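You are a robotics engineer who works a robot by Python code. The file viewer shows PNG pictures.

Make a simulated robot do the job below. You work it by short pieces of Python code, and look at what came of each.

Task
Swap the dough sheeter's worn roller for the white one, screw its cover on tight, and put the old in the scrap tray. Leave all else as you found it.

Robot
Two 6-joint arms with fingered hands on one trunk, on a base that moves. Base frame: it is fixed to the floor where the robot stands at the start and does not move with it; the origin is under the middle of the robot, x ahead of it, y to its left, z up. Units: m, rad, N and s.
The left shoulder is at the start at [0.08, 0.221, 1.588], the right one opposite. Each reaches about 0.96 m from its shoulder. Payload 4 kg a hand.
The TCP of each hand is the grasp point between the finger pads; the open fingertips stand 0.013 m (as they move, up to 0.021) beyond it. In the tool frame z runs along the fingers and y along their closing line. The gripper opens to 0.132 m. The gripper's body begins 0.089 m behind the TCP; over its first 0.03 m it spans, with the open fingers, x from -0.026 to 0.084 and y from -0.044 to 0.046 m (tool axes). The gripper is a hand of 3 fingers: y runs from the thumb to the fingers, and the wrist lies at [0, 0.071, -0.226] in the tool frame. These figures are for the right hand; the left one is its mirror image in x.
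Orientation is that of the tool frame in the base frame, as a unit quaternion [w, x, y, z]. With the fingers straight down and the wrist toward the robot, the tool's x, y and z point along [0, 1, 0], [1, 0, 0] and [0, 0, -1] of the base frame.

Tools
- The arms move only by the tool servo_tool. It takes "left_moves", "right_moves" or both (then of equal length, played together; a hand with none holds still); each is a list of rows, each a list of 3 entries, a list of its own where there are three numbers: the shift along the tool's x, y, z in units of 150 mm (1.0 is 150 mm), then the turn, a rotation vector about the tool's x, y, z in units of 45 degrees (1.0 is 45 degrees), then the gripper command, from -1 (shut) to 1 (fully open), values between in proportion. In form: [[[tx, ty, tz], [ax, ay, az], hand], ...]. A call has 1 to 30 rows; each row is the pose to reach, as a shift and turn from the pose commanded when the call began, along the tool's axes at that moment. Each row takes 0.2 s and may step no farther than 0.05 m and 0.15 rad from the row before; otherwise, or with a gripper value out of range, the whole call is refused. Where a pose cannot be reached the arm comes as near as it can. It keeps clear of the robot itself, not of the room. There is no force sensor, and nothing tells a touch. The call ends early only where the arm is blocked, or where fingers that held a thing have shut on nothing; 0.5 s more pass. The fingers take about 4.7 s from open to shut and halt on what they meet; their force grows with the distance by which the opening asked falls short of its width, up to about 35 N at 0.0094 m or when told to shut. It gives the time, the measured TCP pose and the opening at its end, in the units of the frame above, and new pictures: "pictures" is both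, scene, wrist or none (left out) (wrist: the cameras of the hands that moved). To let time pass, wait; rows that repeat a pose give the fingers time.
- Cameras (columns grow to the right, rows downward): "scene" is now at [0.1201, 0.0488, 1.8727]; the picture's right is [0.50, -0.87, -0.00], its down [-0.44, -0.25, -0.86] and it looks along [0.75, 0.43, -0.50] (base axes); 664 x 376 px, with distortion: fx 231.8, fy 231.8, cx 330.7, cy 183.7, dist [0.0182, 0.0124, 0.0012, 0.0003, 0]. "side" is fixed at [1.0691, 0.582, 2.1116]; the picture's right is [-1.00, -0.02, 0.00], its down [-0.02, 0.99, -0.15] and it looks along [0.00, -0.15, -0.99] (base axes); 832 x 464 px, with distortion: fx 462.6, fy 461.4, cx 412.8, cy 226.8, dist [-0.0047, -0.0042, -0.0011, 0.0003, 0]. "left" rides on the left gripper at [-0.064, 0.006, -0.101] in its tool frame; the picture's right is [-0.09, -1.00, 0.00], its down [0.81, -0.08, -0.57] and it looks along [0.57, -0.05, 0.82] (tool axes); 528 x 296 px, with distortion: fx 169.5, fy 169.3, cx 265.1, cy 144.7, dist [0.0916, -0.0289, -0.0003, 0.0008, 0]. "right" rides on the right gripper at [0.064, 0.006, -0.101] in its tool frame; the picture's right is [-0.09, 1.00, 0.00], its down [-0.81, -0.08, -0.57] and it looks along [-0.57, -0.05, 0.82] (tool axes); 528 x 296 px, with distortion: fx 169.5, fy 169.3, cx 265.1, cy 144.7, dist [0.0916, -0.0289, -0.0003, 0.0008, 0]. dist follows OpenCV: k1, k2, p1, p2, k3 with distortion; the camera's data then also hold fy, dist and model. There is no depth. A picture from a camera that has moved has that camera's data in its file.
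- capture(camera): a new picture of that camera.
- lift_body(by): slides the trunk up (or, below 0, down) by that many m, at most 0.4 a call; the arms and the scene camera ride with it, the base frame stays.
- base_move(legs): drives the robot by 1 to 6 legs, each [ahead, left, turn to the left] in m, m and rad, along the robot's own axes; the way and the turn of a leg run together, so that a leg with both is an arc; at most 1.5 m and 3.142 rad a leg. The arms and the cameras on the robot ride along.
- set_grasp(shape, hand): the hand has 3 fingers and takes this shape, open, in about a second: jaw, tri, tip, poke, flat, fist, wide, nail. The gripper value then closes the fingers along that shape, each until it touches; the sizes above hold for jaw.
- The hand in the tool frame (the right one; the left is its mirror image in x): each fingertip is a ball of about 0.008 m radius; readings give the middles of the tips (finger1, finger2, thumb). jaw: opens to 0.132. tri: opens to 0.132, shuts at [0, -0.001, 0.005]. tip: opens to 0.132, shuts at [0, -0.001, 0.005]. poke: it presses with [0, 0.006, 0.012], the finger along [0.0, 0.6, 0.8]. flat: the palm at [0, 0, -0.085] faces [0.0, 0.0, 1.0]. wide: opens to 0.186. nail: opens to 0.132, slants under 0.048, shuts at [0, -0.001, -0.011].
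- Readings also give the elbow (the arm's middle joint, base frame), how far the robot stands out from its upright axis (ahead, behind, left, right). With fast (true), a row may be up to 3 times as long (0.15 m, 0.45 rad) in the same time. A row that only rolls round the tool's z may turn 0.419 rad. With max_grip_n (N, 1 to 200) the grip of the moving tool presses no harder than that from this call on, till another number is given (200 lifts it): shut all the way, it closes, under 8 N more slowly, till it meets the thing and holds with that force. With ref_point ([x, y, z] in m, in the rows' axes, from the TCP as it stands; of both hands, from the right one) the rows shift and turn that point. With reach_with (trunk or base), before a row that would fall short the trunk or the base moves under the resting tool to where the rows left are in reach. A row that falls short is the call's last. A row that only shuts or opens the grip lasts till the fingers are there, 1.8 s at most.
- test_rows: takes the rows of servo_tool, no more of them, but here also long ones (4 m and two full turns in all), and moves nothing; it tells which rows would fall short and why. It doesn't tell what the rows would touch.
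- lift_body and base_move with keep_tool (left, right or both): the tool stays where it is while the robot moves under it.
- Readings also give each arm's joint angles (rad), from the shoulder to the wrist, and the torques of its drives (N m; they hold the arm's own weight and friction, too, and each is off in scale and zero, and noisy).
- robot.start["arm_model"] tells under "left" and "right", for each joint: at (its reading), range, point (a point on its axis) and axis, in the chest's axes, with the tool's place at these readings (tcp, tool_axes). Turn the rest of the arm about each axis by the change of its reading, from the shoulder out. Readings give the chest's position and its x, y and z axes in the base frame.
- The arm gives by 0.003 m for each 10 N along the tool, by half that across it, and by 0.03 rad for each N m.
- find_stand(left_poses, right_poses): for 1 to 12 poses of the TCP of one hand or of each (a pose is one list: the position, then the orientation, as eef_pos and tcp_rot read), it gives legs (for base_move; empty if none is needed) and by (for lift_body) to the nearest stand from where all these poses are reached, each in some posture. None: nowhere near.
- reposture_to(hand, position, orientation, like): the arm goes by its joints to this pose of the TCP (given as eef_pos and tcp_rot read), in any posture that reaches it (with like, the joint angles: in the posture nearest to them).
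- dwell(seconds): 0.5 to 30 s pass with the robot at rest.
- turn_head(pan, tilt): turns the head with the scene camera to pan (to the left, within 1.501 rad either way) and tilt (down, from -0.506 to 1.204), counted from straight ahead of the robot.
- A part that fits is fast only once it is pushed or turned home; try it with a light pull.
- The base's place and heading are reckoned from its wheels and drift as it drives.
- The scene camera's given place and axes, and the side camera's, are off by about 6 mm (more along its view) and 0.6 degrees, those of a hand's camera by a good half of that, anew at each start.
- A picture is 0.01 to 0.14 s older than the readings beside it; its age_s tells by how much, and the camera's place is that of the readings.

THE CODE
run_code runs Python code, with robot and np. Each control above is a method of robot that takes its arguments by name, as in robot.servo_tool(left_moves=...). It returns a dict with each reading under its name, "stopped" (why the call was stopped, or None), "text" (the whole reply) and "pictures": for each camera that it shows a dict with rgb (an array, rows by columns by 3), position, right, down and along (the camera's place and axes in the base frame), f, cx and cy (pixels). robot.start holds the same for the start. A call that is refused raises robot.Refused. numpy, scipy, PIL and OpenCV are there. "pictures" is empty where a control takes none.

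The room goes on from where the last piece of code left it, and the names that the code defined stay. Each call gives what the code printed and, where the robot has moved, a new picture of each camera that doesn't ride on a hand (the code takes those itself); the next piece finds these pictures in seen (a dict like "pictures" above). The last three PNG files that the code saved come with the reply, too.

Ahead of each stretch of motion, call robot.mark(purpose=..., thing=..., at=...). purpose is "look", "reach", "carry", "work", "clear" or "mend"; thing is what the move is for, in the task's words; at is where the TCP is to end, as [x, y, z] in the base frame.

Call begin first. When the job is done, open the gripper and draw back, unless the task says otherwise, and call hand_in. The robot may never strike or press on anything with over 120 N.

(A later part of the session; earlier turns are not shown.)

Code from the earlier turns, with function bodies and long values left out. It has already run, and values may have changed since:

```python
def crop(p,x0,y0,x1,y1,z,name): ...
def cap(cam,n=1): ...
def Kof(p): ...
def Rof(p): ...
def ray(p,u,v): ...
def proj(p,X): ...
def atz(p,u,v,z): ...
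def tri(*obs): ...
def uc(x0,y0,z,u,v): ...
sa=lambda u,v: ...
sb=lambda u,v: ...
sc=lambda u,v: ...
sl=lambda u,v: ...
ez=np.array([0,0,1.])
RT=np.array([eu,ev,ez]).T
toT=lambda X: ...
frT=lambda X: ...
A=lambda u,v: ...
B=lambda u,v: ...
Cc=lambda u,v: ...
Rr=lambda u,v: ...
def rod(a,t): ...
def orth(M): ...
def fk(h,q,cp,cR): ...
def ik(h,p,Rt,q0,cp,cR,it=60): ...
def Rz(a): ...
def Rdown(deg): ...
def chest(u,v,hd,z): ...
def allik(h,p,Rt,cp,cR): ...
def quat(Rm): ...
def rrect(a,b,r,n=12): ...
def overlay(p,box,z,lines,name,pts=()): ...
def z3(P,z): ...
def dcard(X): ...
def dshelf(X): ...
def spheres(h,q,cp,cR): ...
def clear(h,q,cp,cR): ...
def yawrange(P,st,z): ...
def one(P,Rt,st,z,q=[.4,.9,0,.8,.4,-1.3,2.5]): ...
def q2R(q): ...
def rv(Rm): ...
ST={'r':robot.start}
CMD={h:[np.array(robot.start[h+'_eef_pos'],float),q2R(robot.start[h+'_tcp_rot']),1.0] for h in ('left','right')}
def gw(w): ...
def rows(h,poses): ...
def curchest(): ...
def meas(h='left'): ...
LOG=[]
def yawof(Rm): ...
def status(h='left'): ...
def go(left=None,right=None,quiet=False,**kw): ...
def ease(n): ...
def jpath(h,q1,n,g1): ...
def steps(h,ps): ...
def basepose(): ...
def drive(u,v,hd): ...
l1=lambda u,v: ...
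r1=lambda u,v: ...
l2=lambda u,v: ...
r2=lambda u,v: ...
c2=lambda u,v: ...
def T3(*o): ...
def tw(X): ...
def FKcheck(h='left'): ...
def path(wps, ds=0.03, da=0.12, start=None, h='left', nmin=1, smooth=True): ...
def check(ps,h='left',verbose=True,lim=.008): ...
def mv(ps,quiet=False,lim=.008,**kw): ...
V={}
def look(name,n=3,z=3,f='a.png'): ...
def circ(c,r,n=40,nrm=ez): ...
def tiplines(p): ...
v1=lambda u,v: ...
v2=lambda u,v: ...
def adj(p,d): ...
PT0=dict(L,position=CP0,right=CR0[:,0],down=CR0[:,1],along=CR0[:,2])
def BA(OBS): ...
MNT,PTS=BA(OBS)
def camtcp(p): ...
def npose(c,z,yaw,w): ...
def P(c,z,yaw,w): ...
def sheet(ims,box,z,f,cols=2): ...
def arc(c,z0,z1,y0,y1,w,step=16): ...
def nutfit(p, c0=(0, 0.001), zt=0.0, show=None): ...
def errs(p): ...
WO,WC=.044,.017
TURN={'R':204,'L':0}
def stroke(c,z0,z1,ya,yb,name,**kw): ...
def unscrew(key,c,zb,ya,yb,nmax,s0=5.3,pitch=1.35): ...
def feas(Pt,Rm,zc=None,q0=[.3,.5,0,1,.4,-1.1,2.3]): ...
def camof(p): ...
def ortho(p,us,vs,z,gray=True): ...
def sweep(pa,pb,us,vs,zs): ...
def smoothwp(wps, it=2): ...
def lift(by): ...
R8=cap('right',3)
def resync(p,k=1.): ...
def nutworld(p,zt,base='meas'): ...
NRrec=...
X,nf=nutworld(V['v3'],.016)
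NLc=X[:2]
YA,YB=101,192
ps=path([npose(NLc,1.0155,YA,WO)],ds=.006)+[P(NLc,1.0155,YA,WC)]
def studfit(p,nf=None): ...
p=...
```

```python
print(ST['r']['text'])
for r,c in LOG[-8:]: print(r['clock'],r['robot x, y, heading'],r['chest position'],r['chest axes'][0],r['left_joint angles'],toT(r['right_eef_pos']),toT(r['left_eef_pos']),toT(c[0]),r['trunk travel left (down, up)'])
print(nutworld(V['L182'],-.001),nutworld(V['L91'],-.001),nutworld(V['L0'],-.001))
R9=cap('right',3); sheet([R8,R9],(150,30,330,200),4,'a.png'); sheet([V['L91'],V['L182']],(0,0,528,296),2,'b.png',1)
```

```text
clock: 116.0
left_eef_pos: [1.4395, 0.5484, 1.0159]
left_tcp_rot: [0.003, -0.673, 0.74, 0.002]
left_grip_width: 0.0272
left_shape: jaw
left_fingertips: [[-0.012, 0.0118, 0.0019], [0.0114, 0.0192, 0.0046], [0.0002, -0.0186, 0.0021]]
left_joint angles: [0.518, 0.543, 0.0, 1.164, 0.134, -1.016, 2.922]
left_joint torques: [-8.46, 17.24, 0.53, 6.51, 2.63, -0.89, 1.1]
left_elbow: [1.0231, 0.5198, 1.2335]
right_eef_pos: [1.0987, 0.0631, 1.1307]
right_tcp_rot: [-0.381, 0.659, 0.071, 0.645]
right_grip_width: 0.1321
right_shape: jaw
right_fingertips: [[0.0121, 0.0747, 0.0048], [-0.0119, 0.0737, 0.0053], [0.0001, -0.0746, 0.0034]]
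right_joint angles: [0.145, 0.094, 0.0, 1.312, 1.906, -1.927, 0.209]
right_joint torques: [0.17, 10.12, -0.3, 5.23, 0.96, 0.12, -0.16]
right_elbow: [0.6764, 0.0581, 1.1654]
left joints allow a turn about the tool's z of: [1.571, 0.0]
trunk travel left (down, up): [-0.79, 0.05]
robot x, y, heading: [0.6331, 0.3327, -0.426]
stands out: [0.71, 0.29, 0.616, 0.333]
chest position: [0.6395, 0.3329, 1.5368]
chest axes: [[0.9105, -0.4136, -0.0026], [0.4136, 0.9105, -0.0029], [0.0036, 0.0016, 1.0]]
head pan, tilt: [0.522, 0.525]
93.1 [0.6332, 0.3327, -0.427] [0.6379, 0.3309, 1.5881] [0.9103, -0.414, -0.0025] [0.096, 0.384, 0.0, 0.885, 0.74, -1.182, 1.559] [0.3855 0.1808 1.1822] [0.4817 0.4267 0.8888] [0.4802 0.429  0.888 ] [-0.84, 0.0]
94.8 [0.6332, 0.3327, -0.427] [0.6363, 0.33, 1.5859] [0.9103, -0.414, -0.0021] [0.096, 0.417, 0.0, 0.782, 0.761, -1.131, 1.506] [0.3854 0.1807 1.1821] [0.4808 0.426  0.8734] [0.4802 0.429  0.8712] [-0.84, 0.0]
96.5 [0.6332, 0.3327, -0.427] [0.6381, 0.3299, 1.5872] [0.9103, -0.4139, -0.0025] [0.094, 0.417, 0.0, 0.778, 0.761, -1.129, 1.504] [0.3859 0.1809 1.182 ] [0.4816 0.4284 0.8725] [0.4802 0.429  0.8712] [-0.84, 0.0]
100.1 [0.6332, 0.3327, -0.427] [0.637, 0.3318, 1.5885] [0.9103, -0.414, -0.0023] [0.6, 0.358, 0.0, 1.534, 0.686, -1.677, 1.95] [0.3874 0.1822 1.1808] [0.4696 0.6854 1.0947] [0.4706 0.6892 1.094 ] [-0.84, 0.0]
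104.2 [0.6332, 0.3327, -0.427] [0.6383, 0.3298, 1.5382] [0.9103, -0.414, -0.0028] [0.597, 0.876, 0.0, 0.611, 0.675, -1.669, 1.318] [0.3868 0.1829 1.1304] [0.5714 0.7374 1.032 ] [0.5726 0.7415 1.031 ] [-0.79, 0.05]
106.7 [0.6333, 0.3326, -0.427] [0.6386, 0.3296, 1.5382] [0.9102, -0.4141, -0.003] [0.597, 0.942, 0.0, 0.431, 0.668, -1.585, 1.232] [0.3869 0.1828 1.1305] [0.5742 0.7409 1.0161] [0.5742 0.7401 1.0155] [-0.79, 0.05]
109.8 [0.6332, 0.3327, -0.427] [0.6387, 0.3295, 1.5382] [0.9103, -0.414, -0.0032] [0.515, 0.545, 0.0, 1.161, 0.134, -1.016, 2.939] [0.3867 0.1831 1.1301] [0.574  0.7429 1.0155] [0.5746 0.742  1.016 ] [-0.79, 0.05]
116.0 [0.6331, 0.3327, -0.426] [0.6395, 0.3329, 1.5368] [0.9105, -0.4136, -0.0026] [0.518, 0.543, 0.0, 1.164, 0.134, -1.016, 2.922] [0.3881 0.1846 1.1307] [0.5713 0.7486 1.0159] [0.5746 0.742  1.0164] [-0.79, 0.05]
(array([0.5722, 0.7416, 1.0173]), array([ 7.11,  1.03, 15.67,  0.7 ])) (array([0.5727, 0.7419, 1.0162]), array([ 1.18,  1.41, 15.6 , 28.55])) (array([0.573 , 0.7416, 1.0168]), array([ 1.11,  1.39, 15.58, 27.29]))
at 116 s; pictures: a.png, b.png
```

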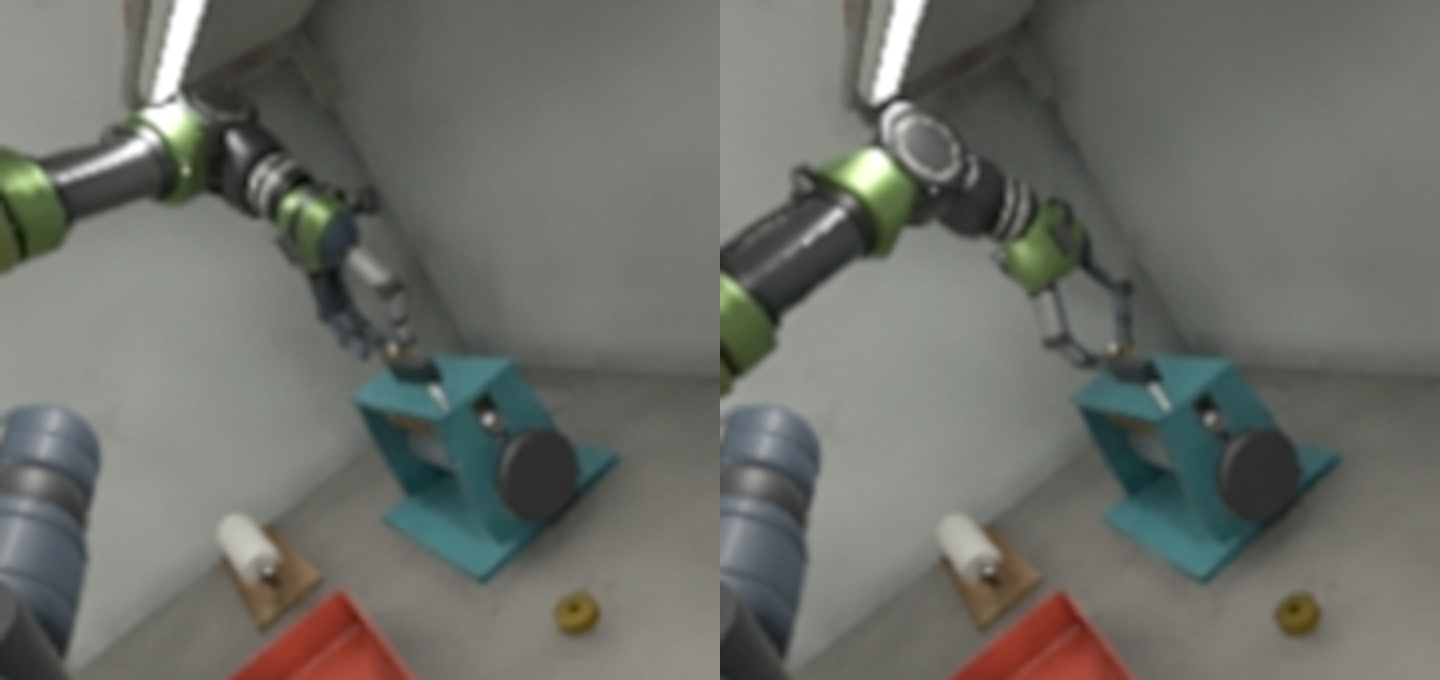

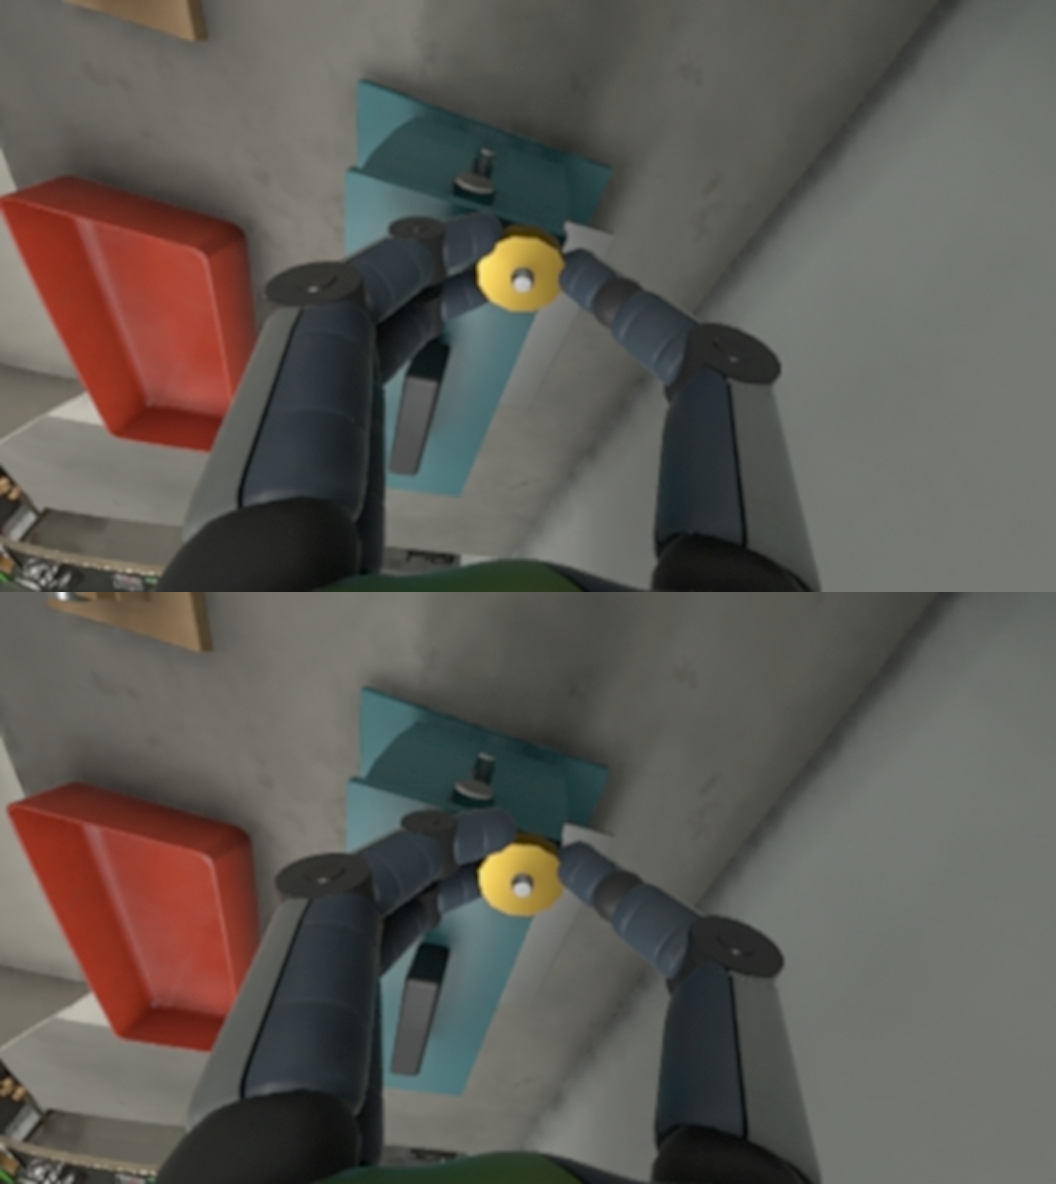

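```python
NLc=np.array([.5730,.7416]); YA=106
def back(c,z0,ya,name,zt=0.,**kw):
    pc=toT(CMD['left'][0]); yc=yawof(CMD['left'][1])
    r=mv([(CMD['left'][0],CMD['left'][1],gw(WO))]+arc(c,pc[2],z0,yc,ya,WO,13),quiet=True,**kw)
    p=look(name,n=1,f=None); nf=nutfit(p,zt=zt); print(name,'t',r['clock'],'w',r['left_grip_width'],'nut',nf,'err',errs(p)); return p,nf
def turn(c,z1,yb,name,step=11,**kw):
    pc=toT(CMD['left'][0]); yc=yawof(CMD['left'][1])
    r=mv([(CMD['left'][0],CMD['left'][1],gw(WC))]+arc(c,pc[2],z1,yc,yb,WC,step),quiet=True,**kw)
    p=look(name,n=1,f=None); nf=nutfit(p)
    print(name,'t',r['clock'],'w',r['left_grip_width'],'nut',nf,'stud',studfit(p,nf),'err',errs(p),'yaw %.1f'%yawof(meas()[1]),'tau',r['left_joint torques']); return p,nf
zL=lambda:1.0157+TURN['L']/360*.00127
p,nf=back(NLc,zL(),YA,'bL%d'%TURN['L'])
if np.abs(nf[:2]-[.8,1.3]).max()<1.8:
    TURN['L']+=YB-YA; p,nf=turn(NLc,zL(),YB,'L%d'%TURN['L'])
sheet([V[k] for k in list(V)[-2:]],(225,95,305,175),7,'a.png')
```

```text
bL182 t 119.5 w 0.0441 nut [ 8.48  0.95 15.76  4.28] err [ 6.9  2.8 -0.1]
at 119 s; pictures: scene, side, a.png
```

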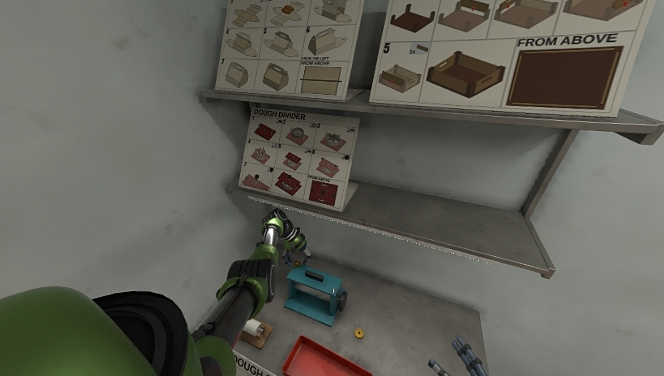

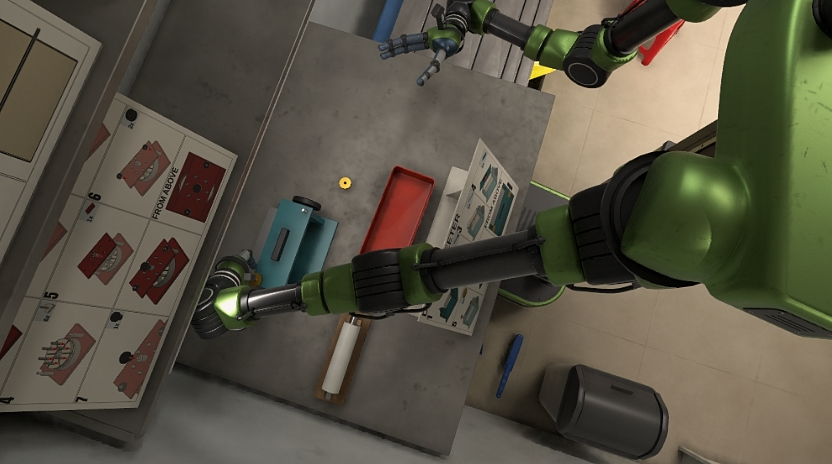

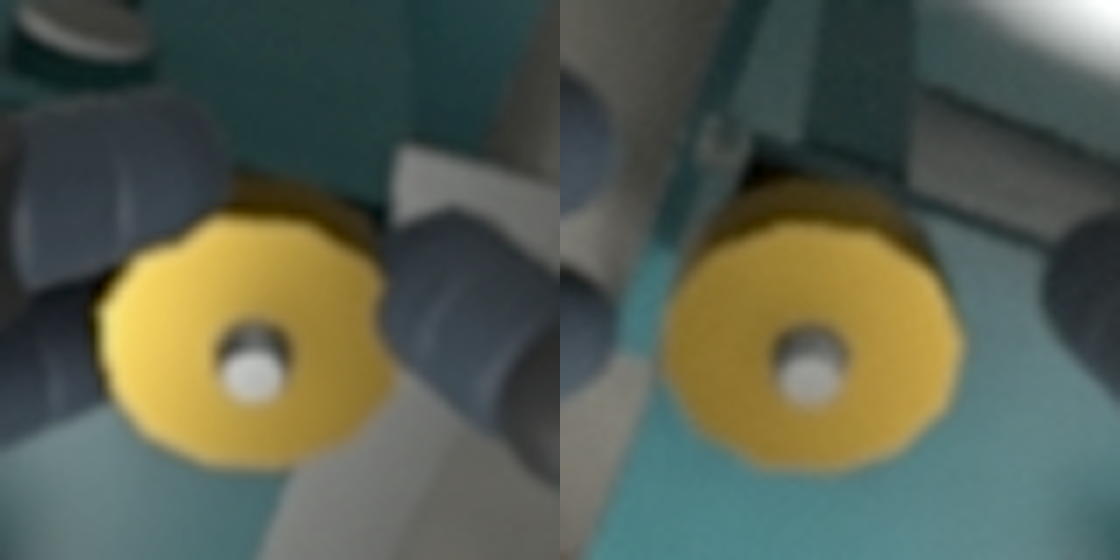

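```python
print(ST['r']['text']); status(); print(FKcheck())
for r,c in LOG[-5:]:
    cp=np.array(r['chest position']); cR=orth(np.array(r['chest axes']).T); cp0=np.array([.638,.33,1.538]); cR0=Rz(-.427)
    x0=fk('left',r['left_joint angles'],cp0,cR0)[0]
    print(r['clock'],'chest',toT(cp),cR[:,2],'fk0-cmd',(x0-c[0])@RT,'meas-cmd',(r['left_eef_pos']-c[0])@RT)
p=look('bchk',f=None); print(nutfit(p),errs(p),toT(camtcp(p)[0]))
print(robot.test_rows(left_moves=[[[0,0,0],[0,0,0],gw(WO)]])['text'])
print([CMD['left'][0]+CMD['left'][1]@t for t in p['tips']]); print([meas()[0]+meas()[1]@t for t in p['tips']])
```

```text
clock: 119.5
left_eef_pos: [1.4469, 0.5397, 1.0171]
left_tcp_rot: [0.007, 0.003, 1.0, -0.001]
left_grip_width: 0.0441
left_shape: jaw
left_fingertips: [[-0.0113, 0.0305, 0.0051], [0.0122, 0.03, 0.0046], [-0.0001, -0.0317, 0.0043]]
left_joint angles: [0.602, 0.89, 0.0, 0.543, 0.689, -1.567, 1.332]
left_joint torques: [-0.04, 17.64, 0.38, 2.67, -0.36, -3.93, 1.04]
left_elbow: [1.1098, 0.5542, 1.3306]
right_eef_pos: [1.0981, 0.0612, 1.1306]
right_tcp_rot: [-0.381, 0.659, 0.071, 0.644]
right_grip_width: 0.1321
right_shape: jaw
right_fingertips: [[0.0121, 0.0747, 0.0048], [-0.0119, 0.0737, 0.0053], [0.0001, -0.0746, 0.0034]]
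right_joint angles: [0.145, 0.089, 0.0, 1.323, 1.906, -1.925, 0.211]
right_joint torques: [0.13, 10.44, -1.35, 7.5, 0.91, 0.16, -0.16]
right_elbow: [0.6728, 0.0561, 1.1661]
left joints allow a turn about the tool's z of: [0.0, -1.396]
trunk travel left (down, up): [-0.79, 0.05]
robot x, y, heading: [0.6334, 0.3326, -0.427]
stands out: [0.734, 0.29, 0.658, 0.333]
chest position: [0.6432, 0.3304, 1.5383]
chest axes: [[0.9102, -0.4142, -0.0052], [0.4142, 0.9102, -0.002], [0.0056, -0.0003, 1.0]]
head pan, tilt: [0.522, 0.525]
left t 119.5 stop None T [0.5809 0.7425 1.0171] yaw 106.7 err mm [7.1 2.  0.8] deg [ 0.12 -0.8   0.74] w 0.0441 chest z 1.5383
   q [ 0.602  0.89   0.     0.543  0.689 -1.567  1.332] tau [-0.04 17.64  0.38  2.67 -0.36 -3.93  1.04]
(array([-0.0042,  0.0005,  0.0031]), array([0.165, 0.026]))
104.2 chest [-0.1303  0.3043  1.5382] [ 0.003  -0.0003  1.    ] fk0-cmd [-0.0048 -0.0044  0.0069] meas-cmd [-0.0012 -0.0041  0.001 ]
106.7 chest [-0.13    0.3042  1.5382] [ 0.0031 -0.0004  1.    ] fk0-cmd [-0.0032 -0.0011  0.0054] meas-cmd [0.     0.0009 0.0006]
109.8 chest [-0.1299  0.3042  1.5382] [ 0.0033 -0.0004  1.    ] fk0-cmd [-0.0031  0.0005  0.007 ] meas-cmd [-0.0006  0.0008 -0.0005]
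116.0 chest [-0.1301  0.3076  1.5368] [0.0036 0.0016 1.    ] fk0-cmd [-0.0045  0.0036  0.0065] meas-cmd [-0.0033  0.0066 -0.0005]
119.5 chest [-0.1258  0.3063  1.5383] [ 0.0056 -0.0003  1.    ] fk0-cmd [0.0008 0.0013 0.008 ] meas-cmd [0.0071 0.002  0.0008]
[ 8.47  0.94 15.76  2.01] [ 6.9  2.8 -0.1] [0.5806 0.7441 1.0154]
every row is in reach
left fingertips at the last pose, as now bent (base frame): [[1.452, 0.57, 1.011], [1.428, 0.571, 1.011], [1.439, 0.509, 1.012]]
[array([1.4514, 0.5702, 1.0112]), array([1.4279, 0.5701, 1.0117]), array([1.439 , 0.5082, 1.012 ])]
[array([1.4585, 0.5701, 1.0121]), array([1.4349, 0.5698, 1.0123]), array([1.4469, 0.508 , 1.0129])]
at 119 s; pictures: scene, side
```

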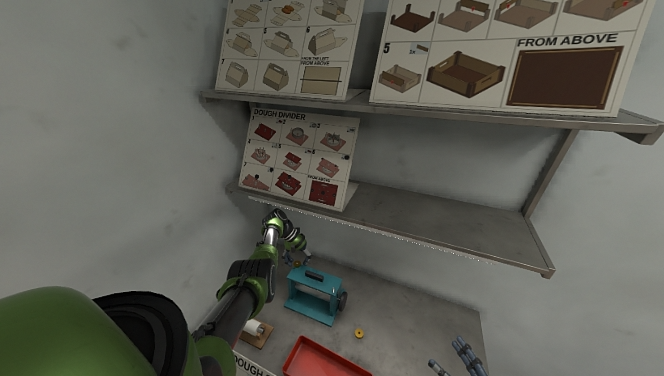

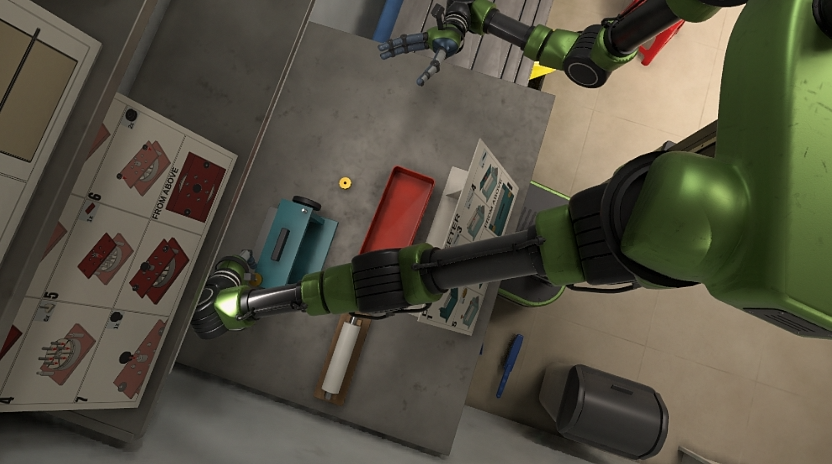

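```python
robot.mark(purpose='mend',thing="free the thumb from the cover's edge",at=frT(np.r_[NLc,1.018]).tolist())
mv([P(NLc+[.005,.0015],1.017,YA,WO),P(NLc+[.006,.002],1.019,YA,WO),P(NLc+[.003,.001],1.019,YA,WO),P(NLc,1.0178,YA,WO)])
p=look('bchk2',f=None); print(nutfit(p,zt=.001),errs(p))
sheet([V['bchk'],V['bchk2']],(215,85,335,185),7,'a.png')
```

```text
n 4 ikerr 0.0000 card 0.155 shelf 0.027 qend [ 0.6   0.87  0.    0.59  0.68 -1.6   1.35] q4min 0.50 q6min -1.60 q7max 1.35
left t 121.7 stop None T [0.5751 0.7419 1.0177] yaw 106.3 err mm [ 1.3  1.5 -0.1] deg [-0.11 -0.03  0.28] w 0.0438 chest z 1.537
   q [ 0.602  0.908  0.     0.503  0.688 -1.567  1.321] tau [-1.37 23.39  0.27  6.23  0.39 -0.36  0.01]
[ 3.46  0.54 15.75  1.79] [ 1.5  1.7 -0.7]
at 122 s; pictures: scene, side, a.png
```

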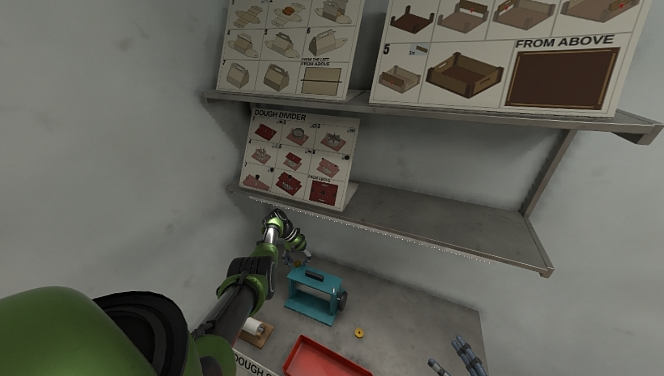

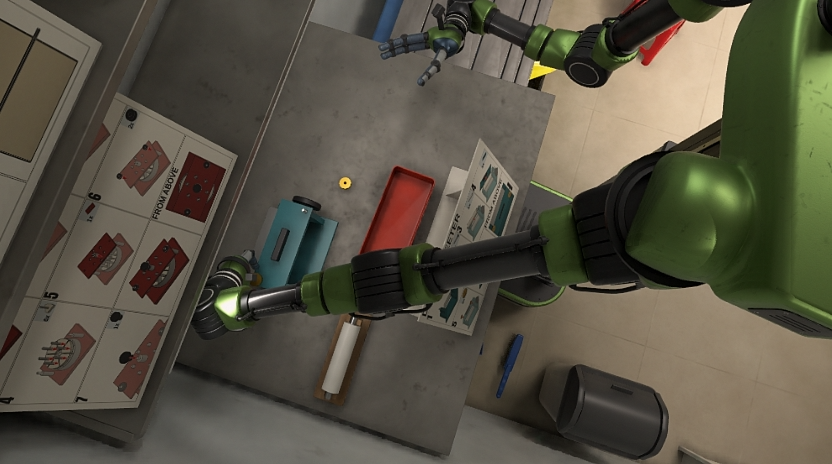

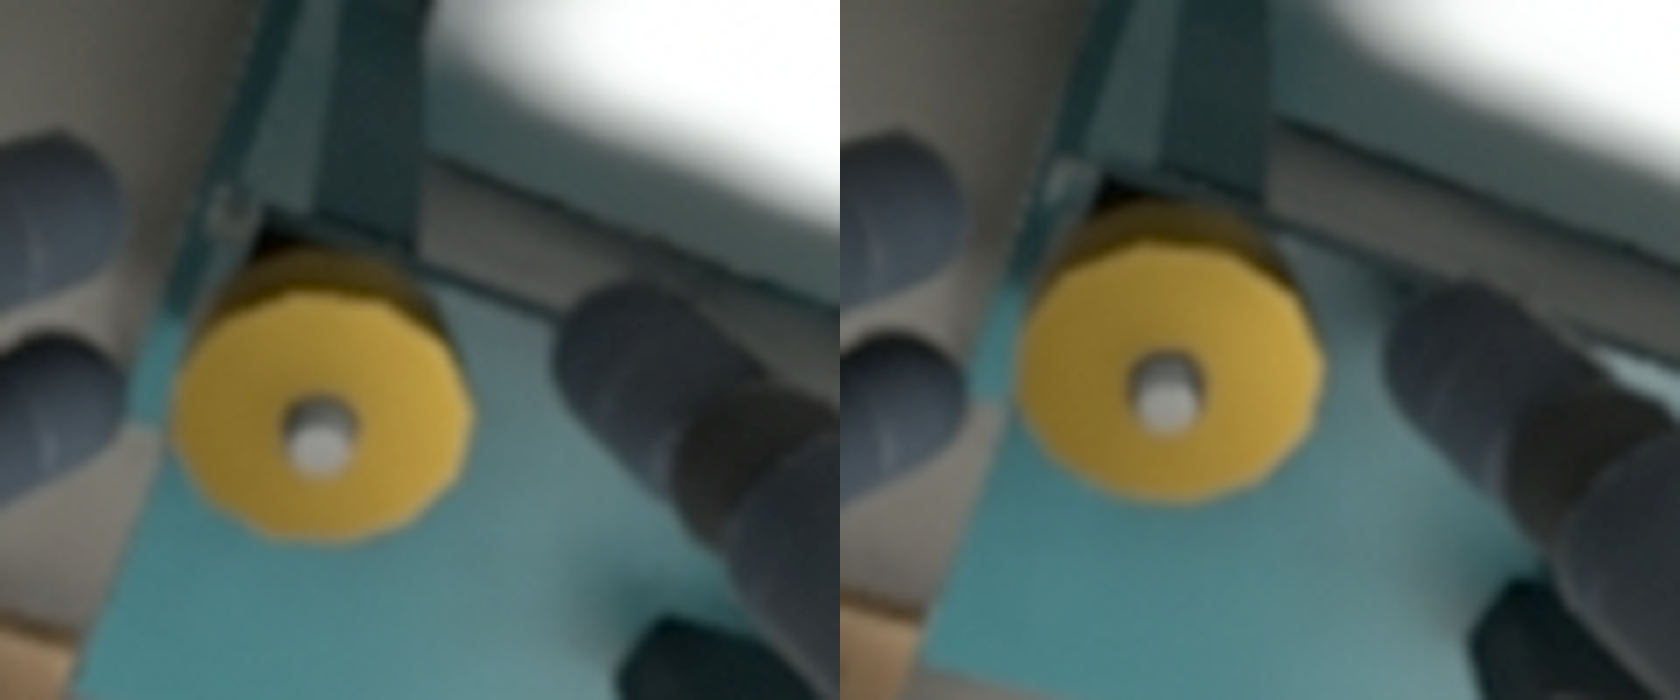

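```python
def back(c,z0,ya,name,zt=0.,bump=.0025,**kw):
    pc=toT(CMD['left'][0]); yc=yawof(CMD['left'][1]); ps=arc(c,pc[2],z0,yc,ya,WO,13); n=len(ps)
    ps=[(p_+ez*bump*min(1,(i+1)/2,(n-1-i)/1.5),R_,g_) for i,(p_,R_,g_) in enumerate(ps)]
    r=mv([(CMD['left'][0],CMD['left'][1],gw(WO))]+ps,quiet=True,**kw)
    p=look(name,n=1,f=None); nf=nutfit(p,zt=zt); print(name,'t',r['clock'],'w',r['left_grip_width'],'nut',nf,'err',errs(p),'tau',r['left_joint torques'][4:]); return p,nf
robot.mark(purpose='work',thing="unscrew the cover's left nut",at=frT(np.r_[NLc,1.02]).tolist())
zL=lambda:1.0168+TURN['L']/360*.00115
cL=NLc+[-.0007,-.0008]
TURN['L']+=YB-YA; p,nf=turn(cL,zL(),YB,'L%d'%TURN['L'])
for k in range(4):
    p,nf=back(cL,zL(),YA,'bL%d'%TURN['L'])
    if np.abs(nf[:2]-[.8,1.3]).max()>2.5: break
    TURN['L']+=YB-YA; p,nf=turn(cL,zL(),YB,'L%d'%TURN['L'])
    if np.abs(errs(p)).max()>3: break
sheet([V[k] for k in list(V)[-6:]],(225,95,305,175),7,'a.png',3)
```

```text
L268 t 124.8 w 0.0255 nut [ 2.35  1.38 15.66  3.88] stud [ 4.01 -0.27 39.12] err [ 0.4  2.4 -0.6] yaw 192.1 tau [-2.55, 20.65, 0.28, 7.37, 0.43, 0.28, 0.22]
bL268 t 128.1 w 0.0436 nut [-0.71  0.76 15.55  7.5 ] err [-0.9  1.2 -0.2] tau [0.31, -0.26, -0.13]
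L354 t 131.4 w 0.0247 nut [-0.2   1.32 15.6   9.89] stud [ 3.69 -0.21 39.79] err [ 1.   0.3 -0.4] yaw 192.3 tau [0.15, 20.26, 0.3, 6.95, -0.58, 0.34, -0.19]
bL354 t 134.6 w 0.0436 nut [-1.27  1.62 15.58 11.06] err [-0.9  0.4  0. ] tau [0.35, -0.27, -0.08]
L440 t 137.7 w 0.0239 nut [-0.77  1.55 15.68 12.84] stud [ 3.48 -0.19 41.03] err [ 1.2 -0.8 -1.6] yaw 192.1 tau [0.69, 21.66, 0.41, 9.07, -0.79, 0.56, -0.26]
bL440 t 141.0 w 0.0447 nut [ 0.24  1.46 15.49 16.31] err [ 0.4 -0.1 -0.1] tau [0.31, -0.26, -0.09]
L526 t 144.3 w 0.0241 nut [ 0.41  1.49 15.63 15.63] stud [ 3.12 -0.23 40.46] err [ 1.   1.5 -0.8] yaw 192.1 tau [-1.23, 20.24, 0.11, 6.9, 0.54, 0.12, 0.21]
bL526 t 147.5 w 0.044 nut [ 0.57  1.53 15.53 19.69] err [0.7 0.9 0.2] tau [0.34, -0.27, -0.12]
L612 t 150.8 w 0.0257 nut [ 0.92  1.47 15.65 19.45] stud [ 2.75 -0.18 39.87] err [ 0.1  0.6 -0.4] yaw 192.1 tau [-0.07, 21.34, 0.72, 8.9, -0.6, 0.53, -0.19]
at 151 s; pictures: scene, side, a.png
```

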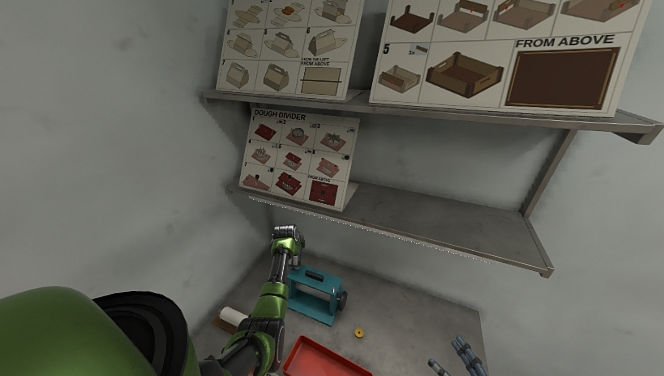

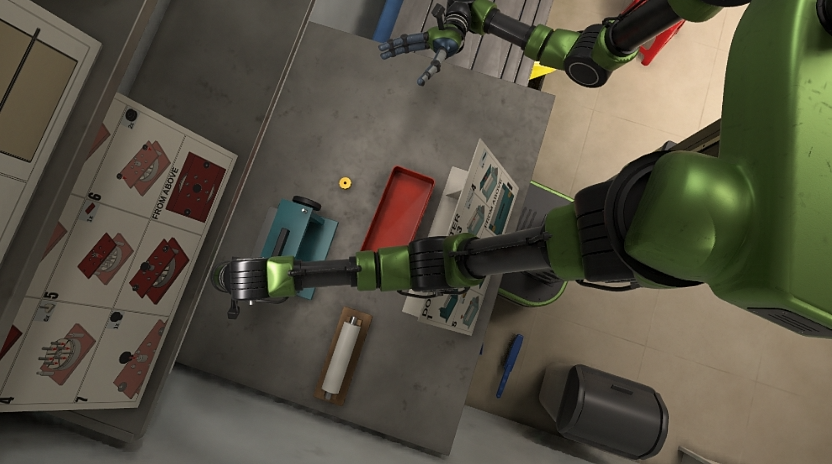

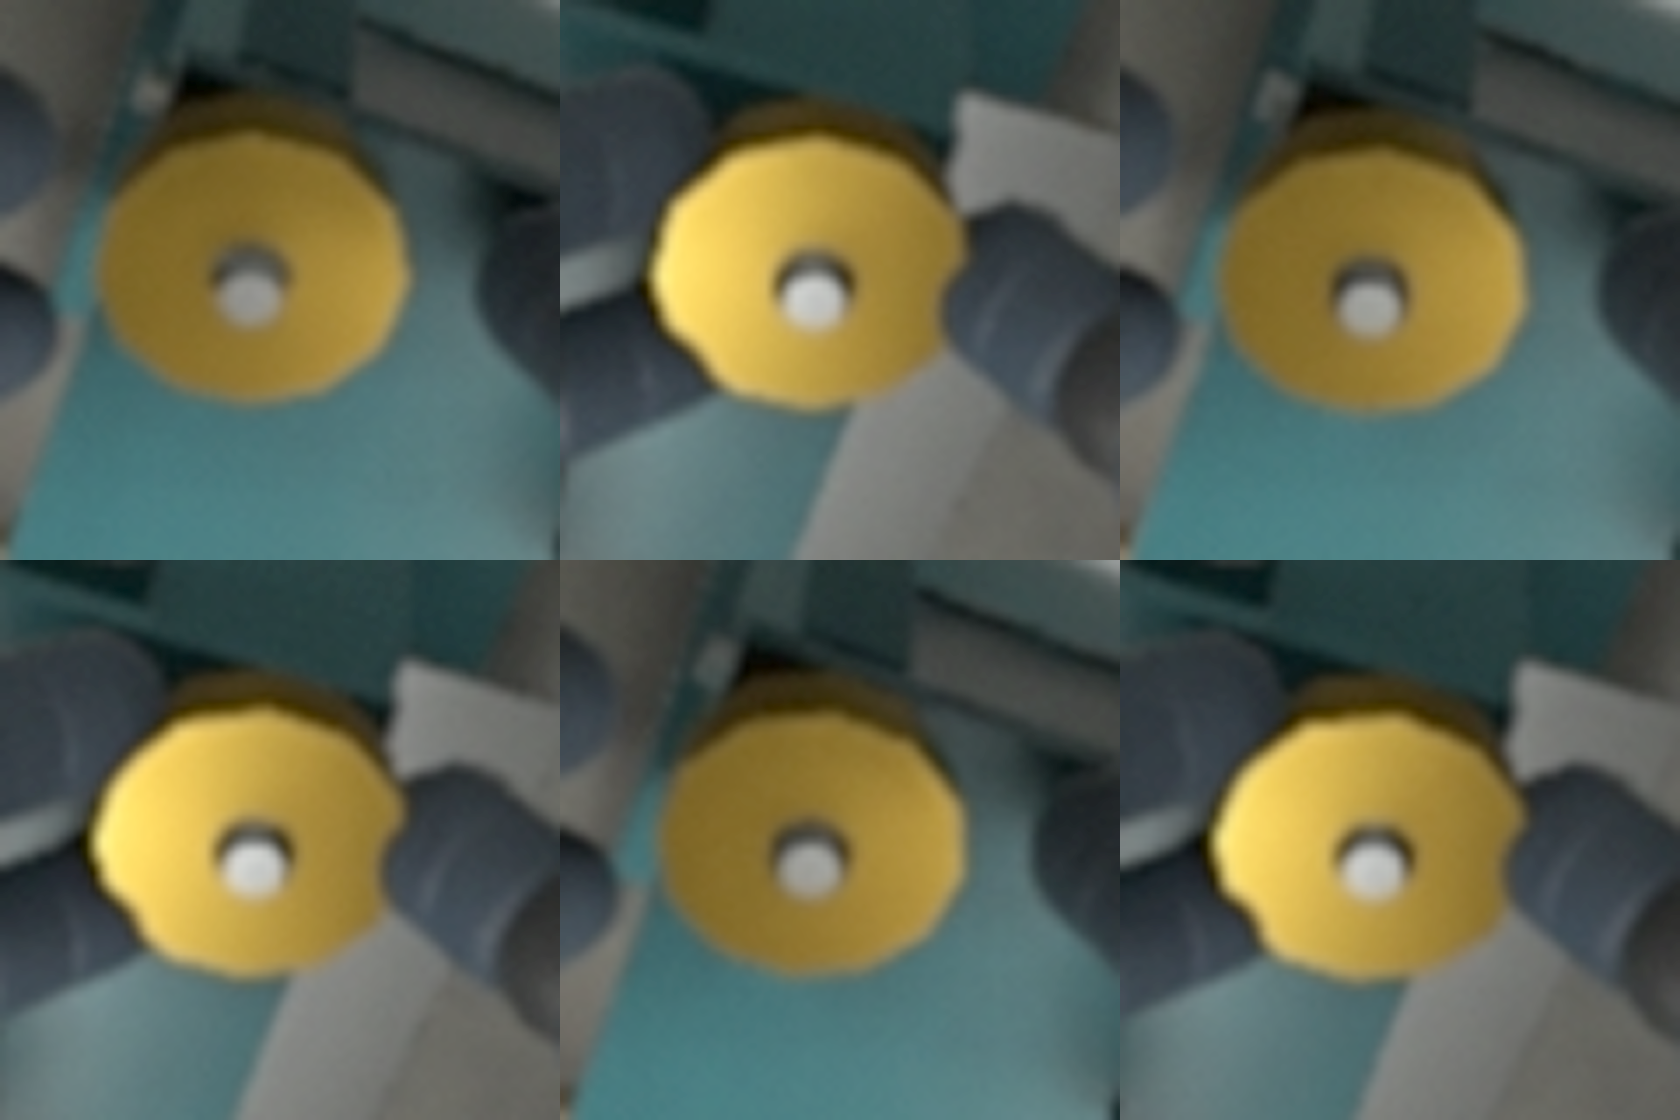

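```python
zL=lambda:1.0163+TURN['L']/360*.00122
for k in range(7):
    p,nf=back(cL,zL(),YA,'bL%d'%TURN['L'],bump=.0012)
    if np.abs(nf[:2]-[.8,1.3]).max()>2.5: break
    TURN['L']+=YB-YA; p,nf=turn(cL,zL()+(.002 if TURN['L']>1000 else .0004),YB,'L%d'%TURN['L'])
    exp=5.0-TURN['L']/360*1.3; print('   expected',round(exp,2))
    if np.abs(errs(p)).max()>3.3 or studfit(p)[0]<exp-.9: break
sheet([V[k] for k in list(V)[-6:]],(225,95,305,175),7,'a.png',3)
```

```text
bL612 t 154.2 w 0.0446 nut [ 0.24  1.41 15.6  21.98] err [ 0.7  0.5 -0.1] tau [0.31, -0.15, -0.07]
L698 t 157.5 w 0.0264 nut [ 0.3   1.63 15.7  21.83] stud [ 2.43 -0.22 39.45] err [ 1.2  1.1 -0.8] yaw 192.1 tau [-0.5, 19.98, 0.1, 8.17, -0.39, 0.05, -0.09]
   expected 2.48
bL698 t 160.7 w 0.0448 nut [-0.28  1.11 15.51 25.13] err [-0.3  0.6  0.9] tau [0.35, -0.31, -0.12]
L784 t 164.0 w 0.026 nut [-0.36  1.57 15.62 22.97] stud [ 2.16 -0.23 38.95] err [ 0.6 -0.7 -0.2] yaw 192.3 tau [0.86, 20.65, -0.03, 8.32, -0.8, 0.55, -0.3]
   expected 2.17
bL784 t 167.3 w 0.0452 nut [-0.29  1.67 15.53 28.47] err [0.3 0.  0.6] tau [0.32, -0.12, -0.05]
L870 t 170.6 w 0.0258 nut [ 0.3   1.49 15.56 28.94] stud [ 1.85 -0.22 38.36] err [0.2 1.2 0.1] yaw 192.1 tau [-0.84, 19.02, 0.16, 7.56, -0.24, 0.03, -0.01]
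   expected 1.86
bL870 t 173.8 w 0.0449 nut [-0.12  0.82 15.62  4.1 ] err [ 0.2  0.2 -0.6] tau [0.28, -0.28, -0.06]
L956 t 177.1 w 0.0258 nut [ 0.64  1.31 15.72  6.83] stud [ 1.59 -0.23 38.53] err [ 0.7  0.4 -1.6] yaw 192.1 tau [-0.73, 19.27, 0.28, 7.63, -0.43, 0.11, -0.05]
   expected 1.55
bL956 t 180.3 w 0.0442 nut [-0.38  1.02 15.58 10.15] err [-0.3  1.2  0.5] tau [0.35, -0.27, -0.11]
L1042 t 183.6 w 0.0228 nut [ 0.    1.32 15.73 12.83] stud [ 1.38 -0.14 38.8 ] err [ 1.6  0.2 -2.8] yaw 192.0 tau [-1.64, 23.38, 0.16, 9.78, 0.07, 0.81, 0.05]
   expected 1.24
bL1042 t 187.0 w 0.0442 nut [-0.72  1.27 15.48 16.31] err [-0.2  0.9  0.6] tau [0.44, -0.13, -0.1]
L1128 t 190.3 w 0.0252 nut [-0.46  1.83 15.6  19.03] stud [-0.5  -0.74 36.66] err [ 0.1 -0.4  0.2] yaw 192.1 tau [-0.03, 19.83, 0.29, 6.47, -0.17, 0.05, -0.08]
   expected 0.93
at 190 s; pictures: scene, side, a.png
```

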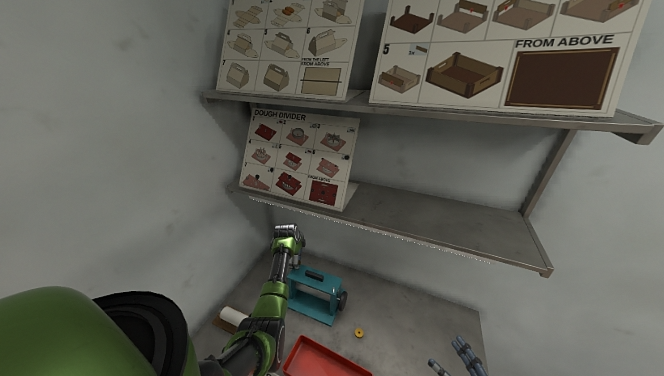

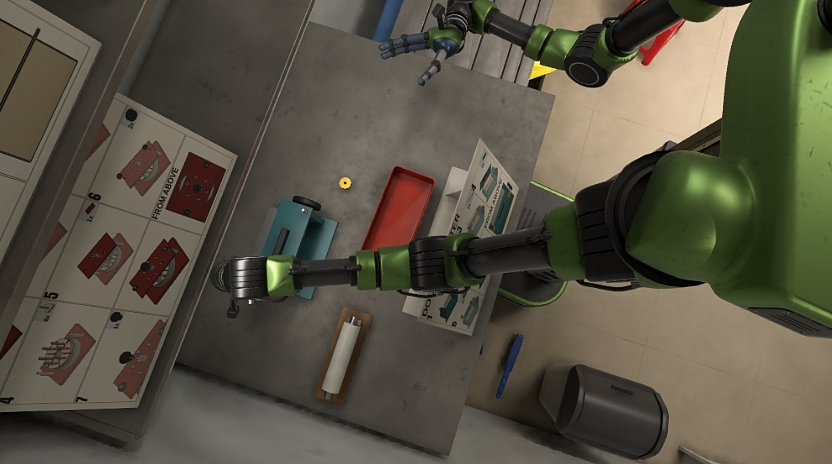

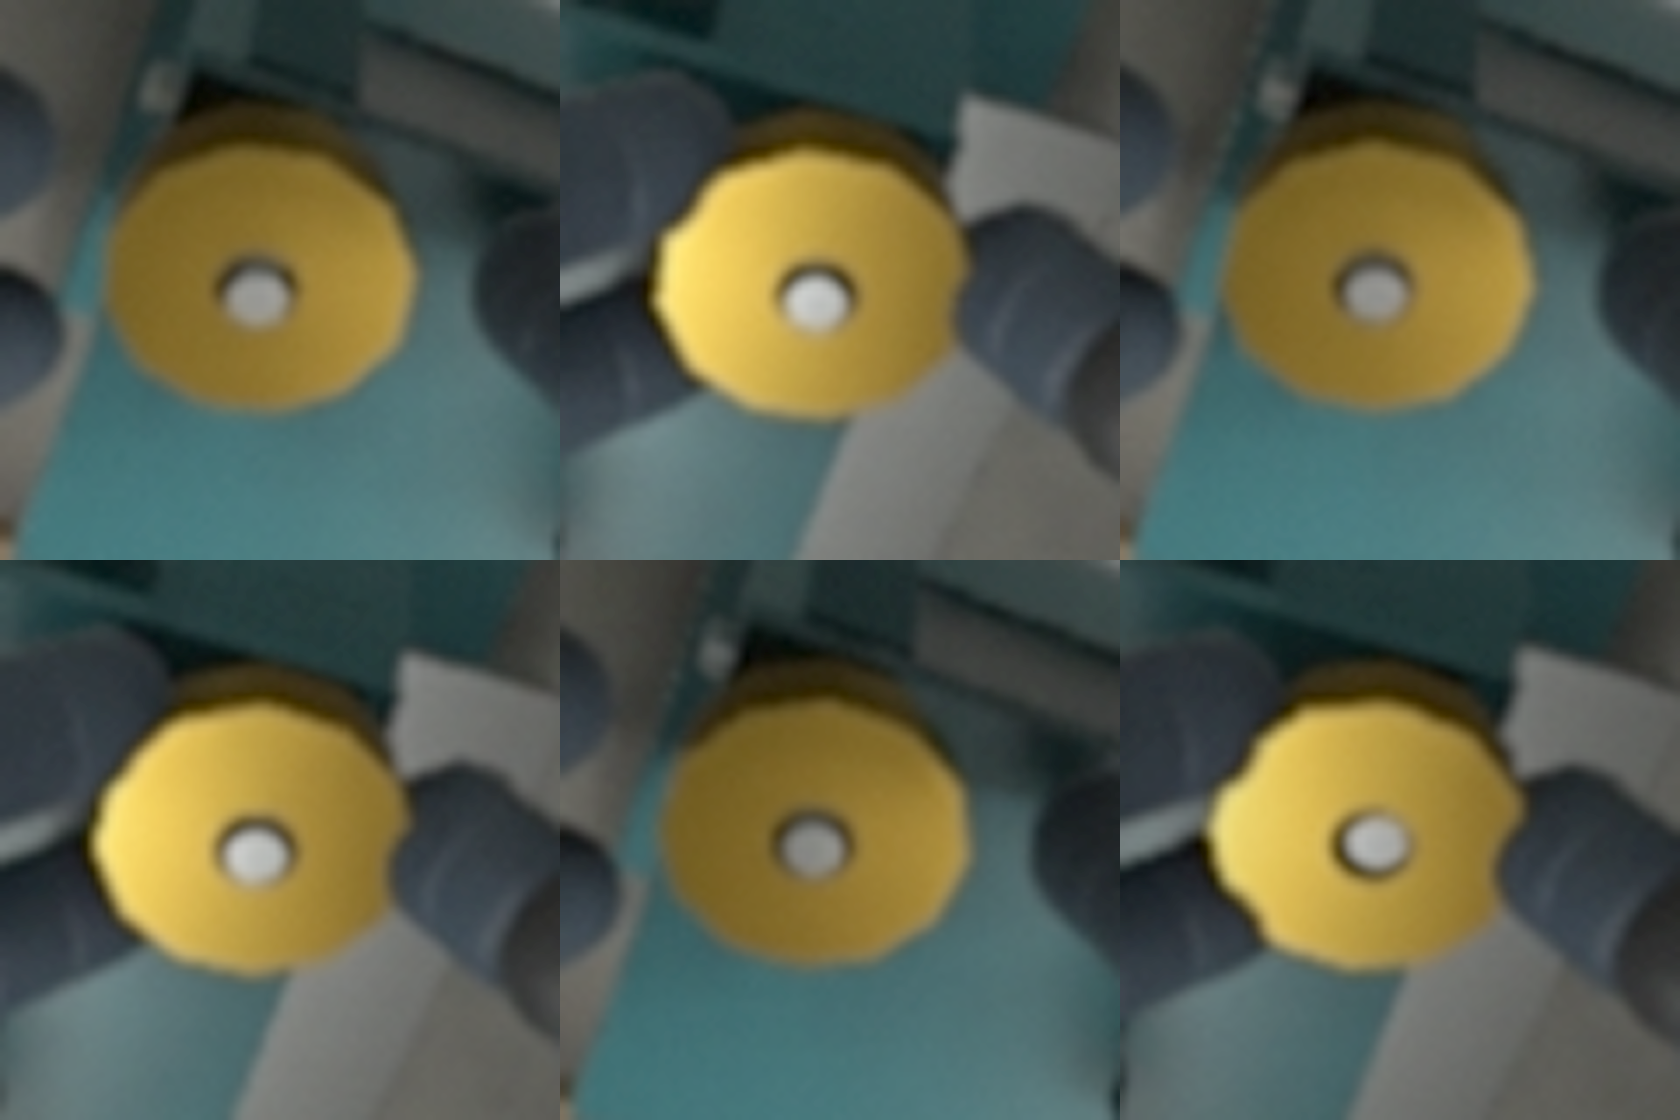

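```python
NLc=np.mean([nutworld(V[k],0)[0] for k in V if (k.startswith('bL') or (k.startswith('L') and k not in('L2','L1128')))],0)[:2]; print(NLc)
PLb=np.array([.575,.41])
robot.mark(purpose='carry',thing="cover's left nut",at=frT([*PLb,.873]).tolist())
mv(path([npose(cL,1.043,192,WC)],ds=.007)); p=look('up2',f=None); print(nutfit(p),errs(p))
R10=cap('right',4); sheet([R10],(225,95,305,165),12,'b.png',1)
assert np.abs(nutfit(p)[:2]-[0,1.6]).max()<2
mv(path(smoothwp([npose([.535,.70],1.048,175,WC),npose([.525,.50],1.048,145,WC),npose([.55,.41],1.03,135,WC),npose(PLb,.94,135,WC),npose(PLb,.884,135,WC)]),ds=.03))
p=look('dn4',z=2,f='a.png'); print(nutfit(p),errs(p))
```

```text
[0.5729 0.7415]
n 4 ikerr 0.0001 card 0.054 shelf 0.011 qend [ 0.51  0.55  0.    1.23  0.13 -1.09  2.95] q4min 1.19 q6min -1.09 q7max 2.95
left t 191.8 stop None T [0.5735 0.7422 1.0425] yaw 192.1 err mm [ 0.   0.6 -0.5] deg [-0.06 -0.1   0.14] w 0.0258 chest z 1.5382
   q [ 0.515  0.543  0.     1.236  0.127 -1.086  2.95 ] tau [-1.63 20.53  0.31  7.26 -0.12  0.4   0.  ]
[-0.43  2.11 15.61 18.8 ] [-0.3  1.  -1.2]
n 18 ikerr 0.0000 card 0.018 shelf 0.015 qend [ 0.03  0.57  0.    0.72  0.6  -0.81  2.14] q4min 0.72 q6min -1.34 q7max 2.89
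left t 196.7 stop None T [0.5764 0.4081 0.8853] yaw 135.1 err mm [ 0.2 -1.3  1.3] deg [-0.22  0.14  0.1 ] w 0.0258 chest z 1.5378
   q [ 0.031  0.574  0.     0.714  0.602 -0.808  2.138] tau [-0.84 20.39  0.05  6.4   0.28  0.27 -0.07]
[-0.41  1.78 15.72 19.08] [ 1.  -1.3  0.4]
at 197 s; pictures: scene, side, b.png, a.png
```

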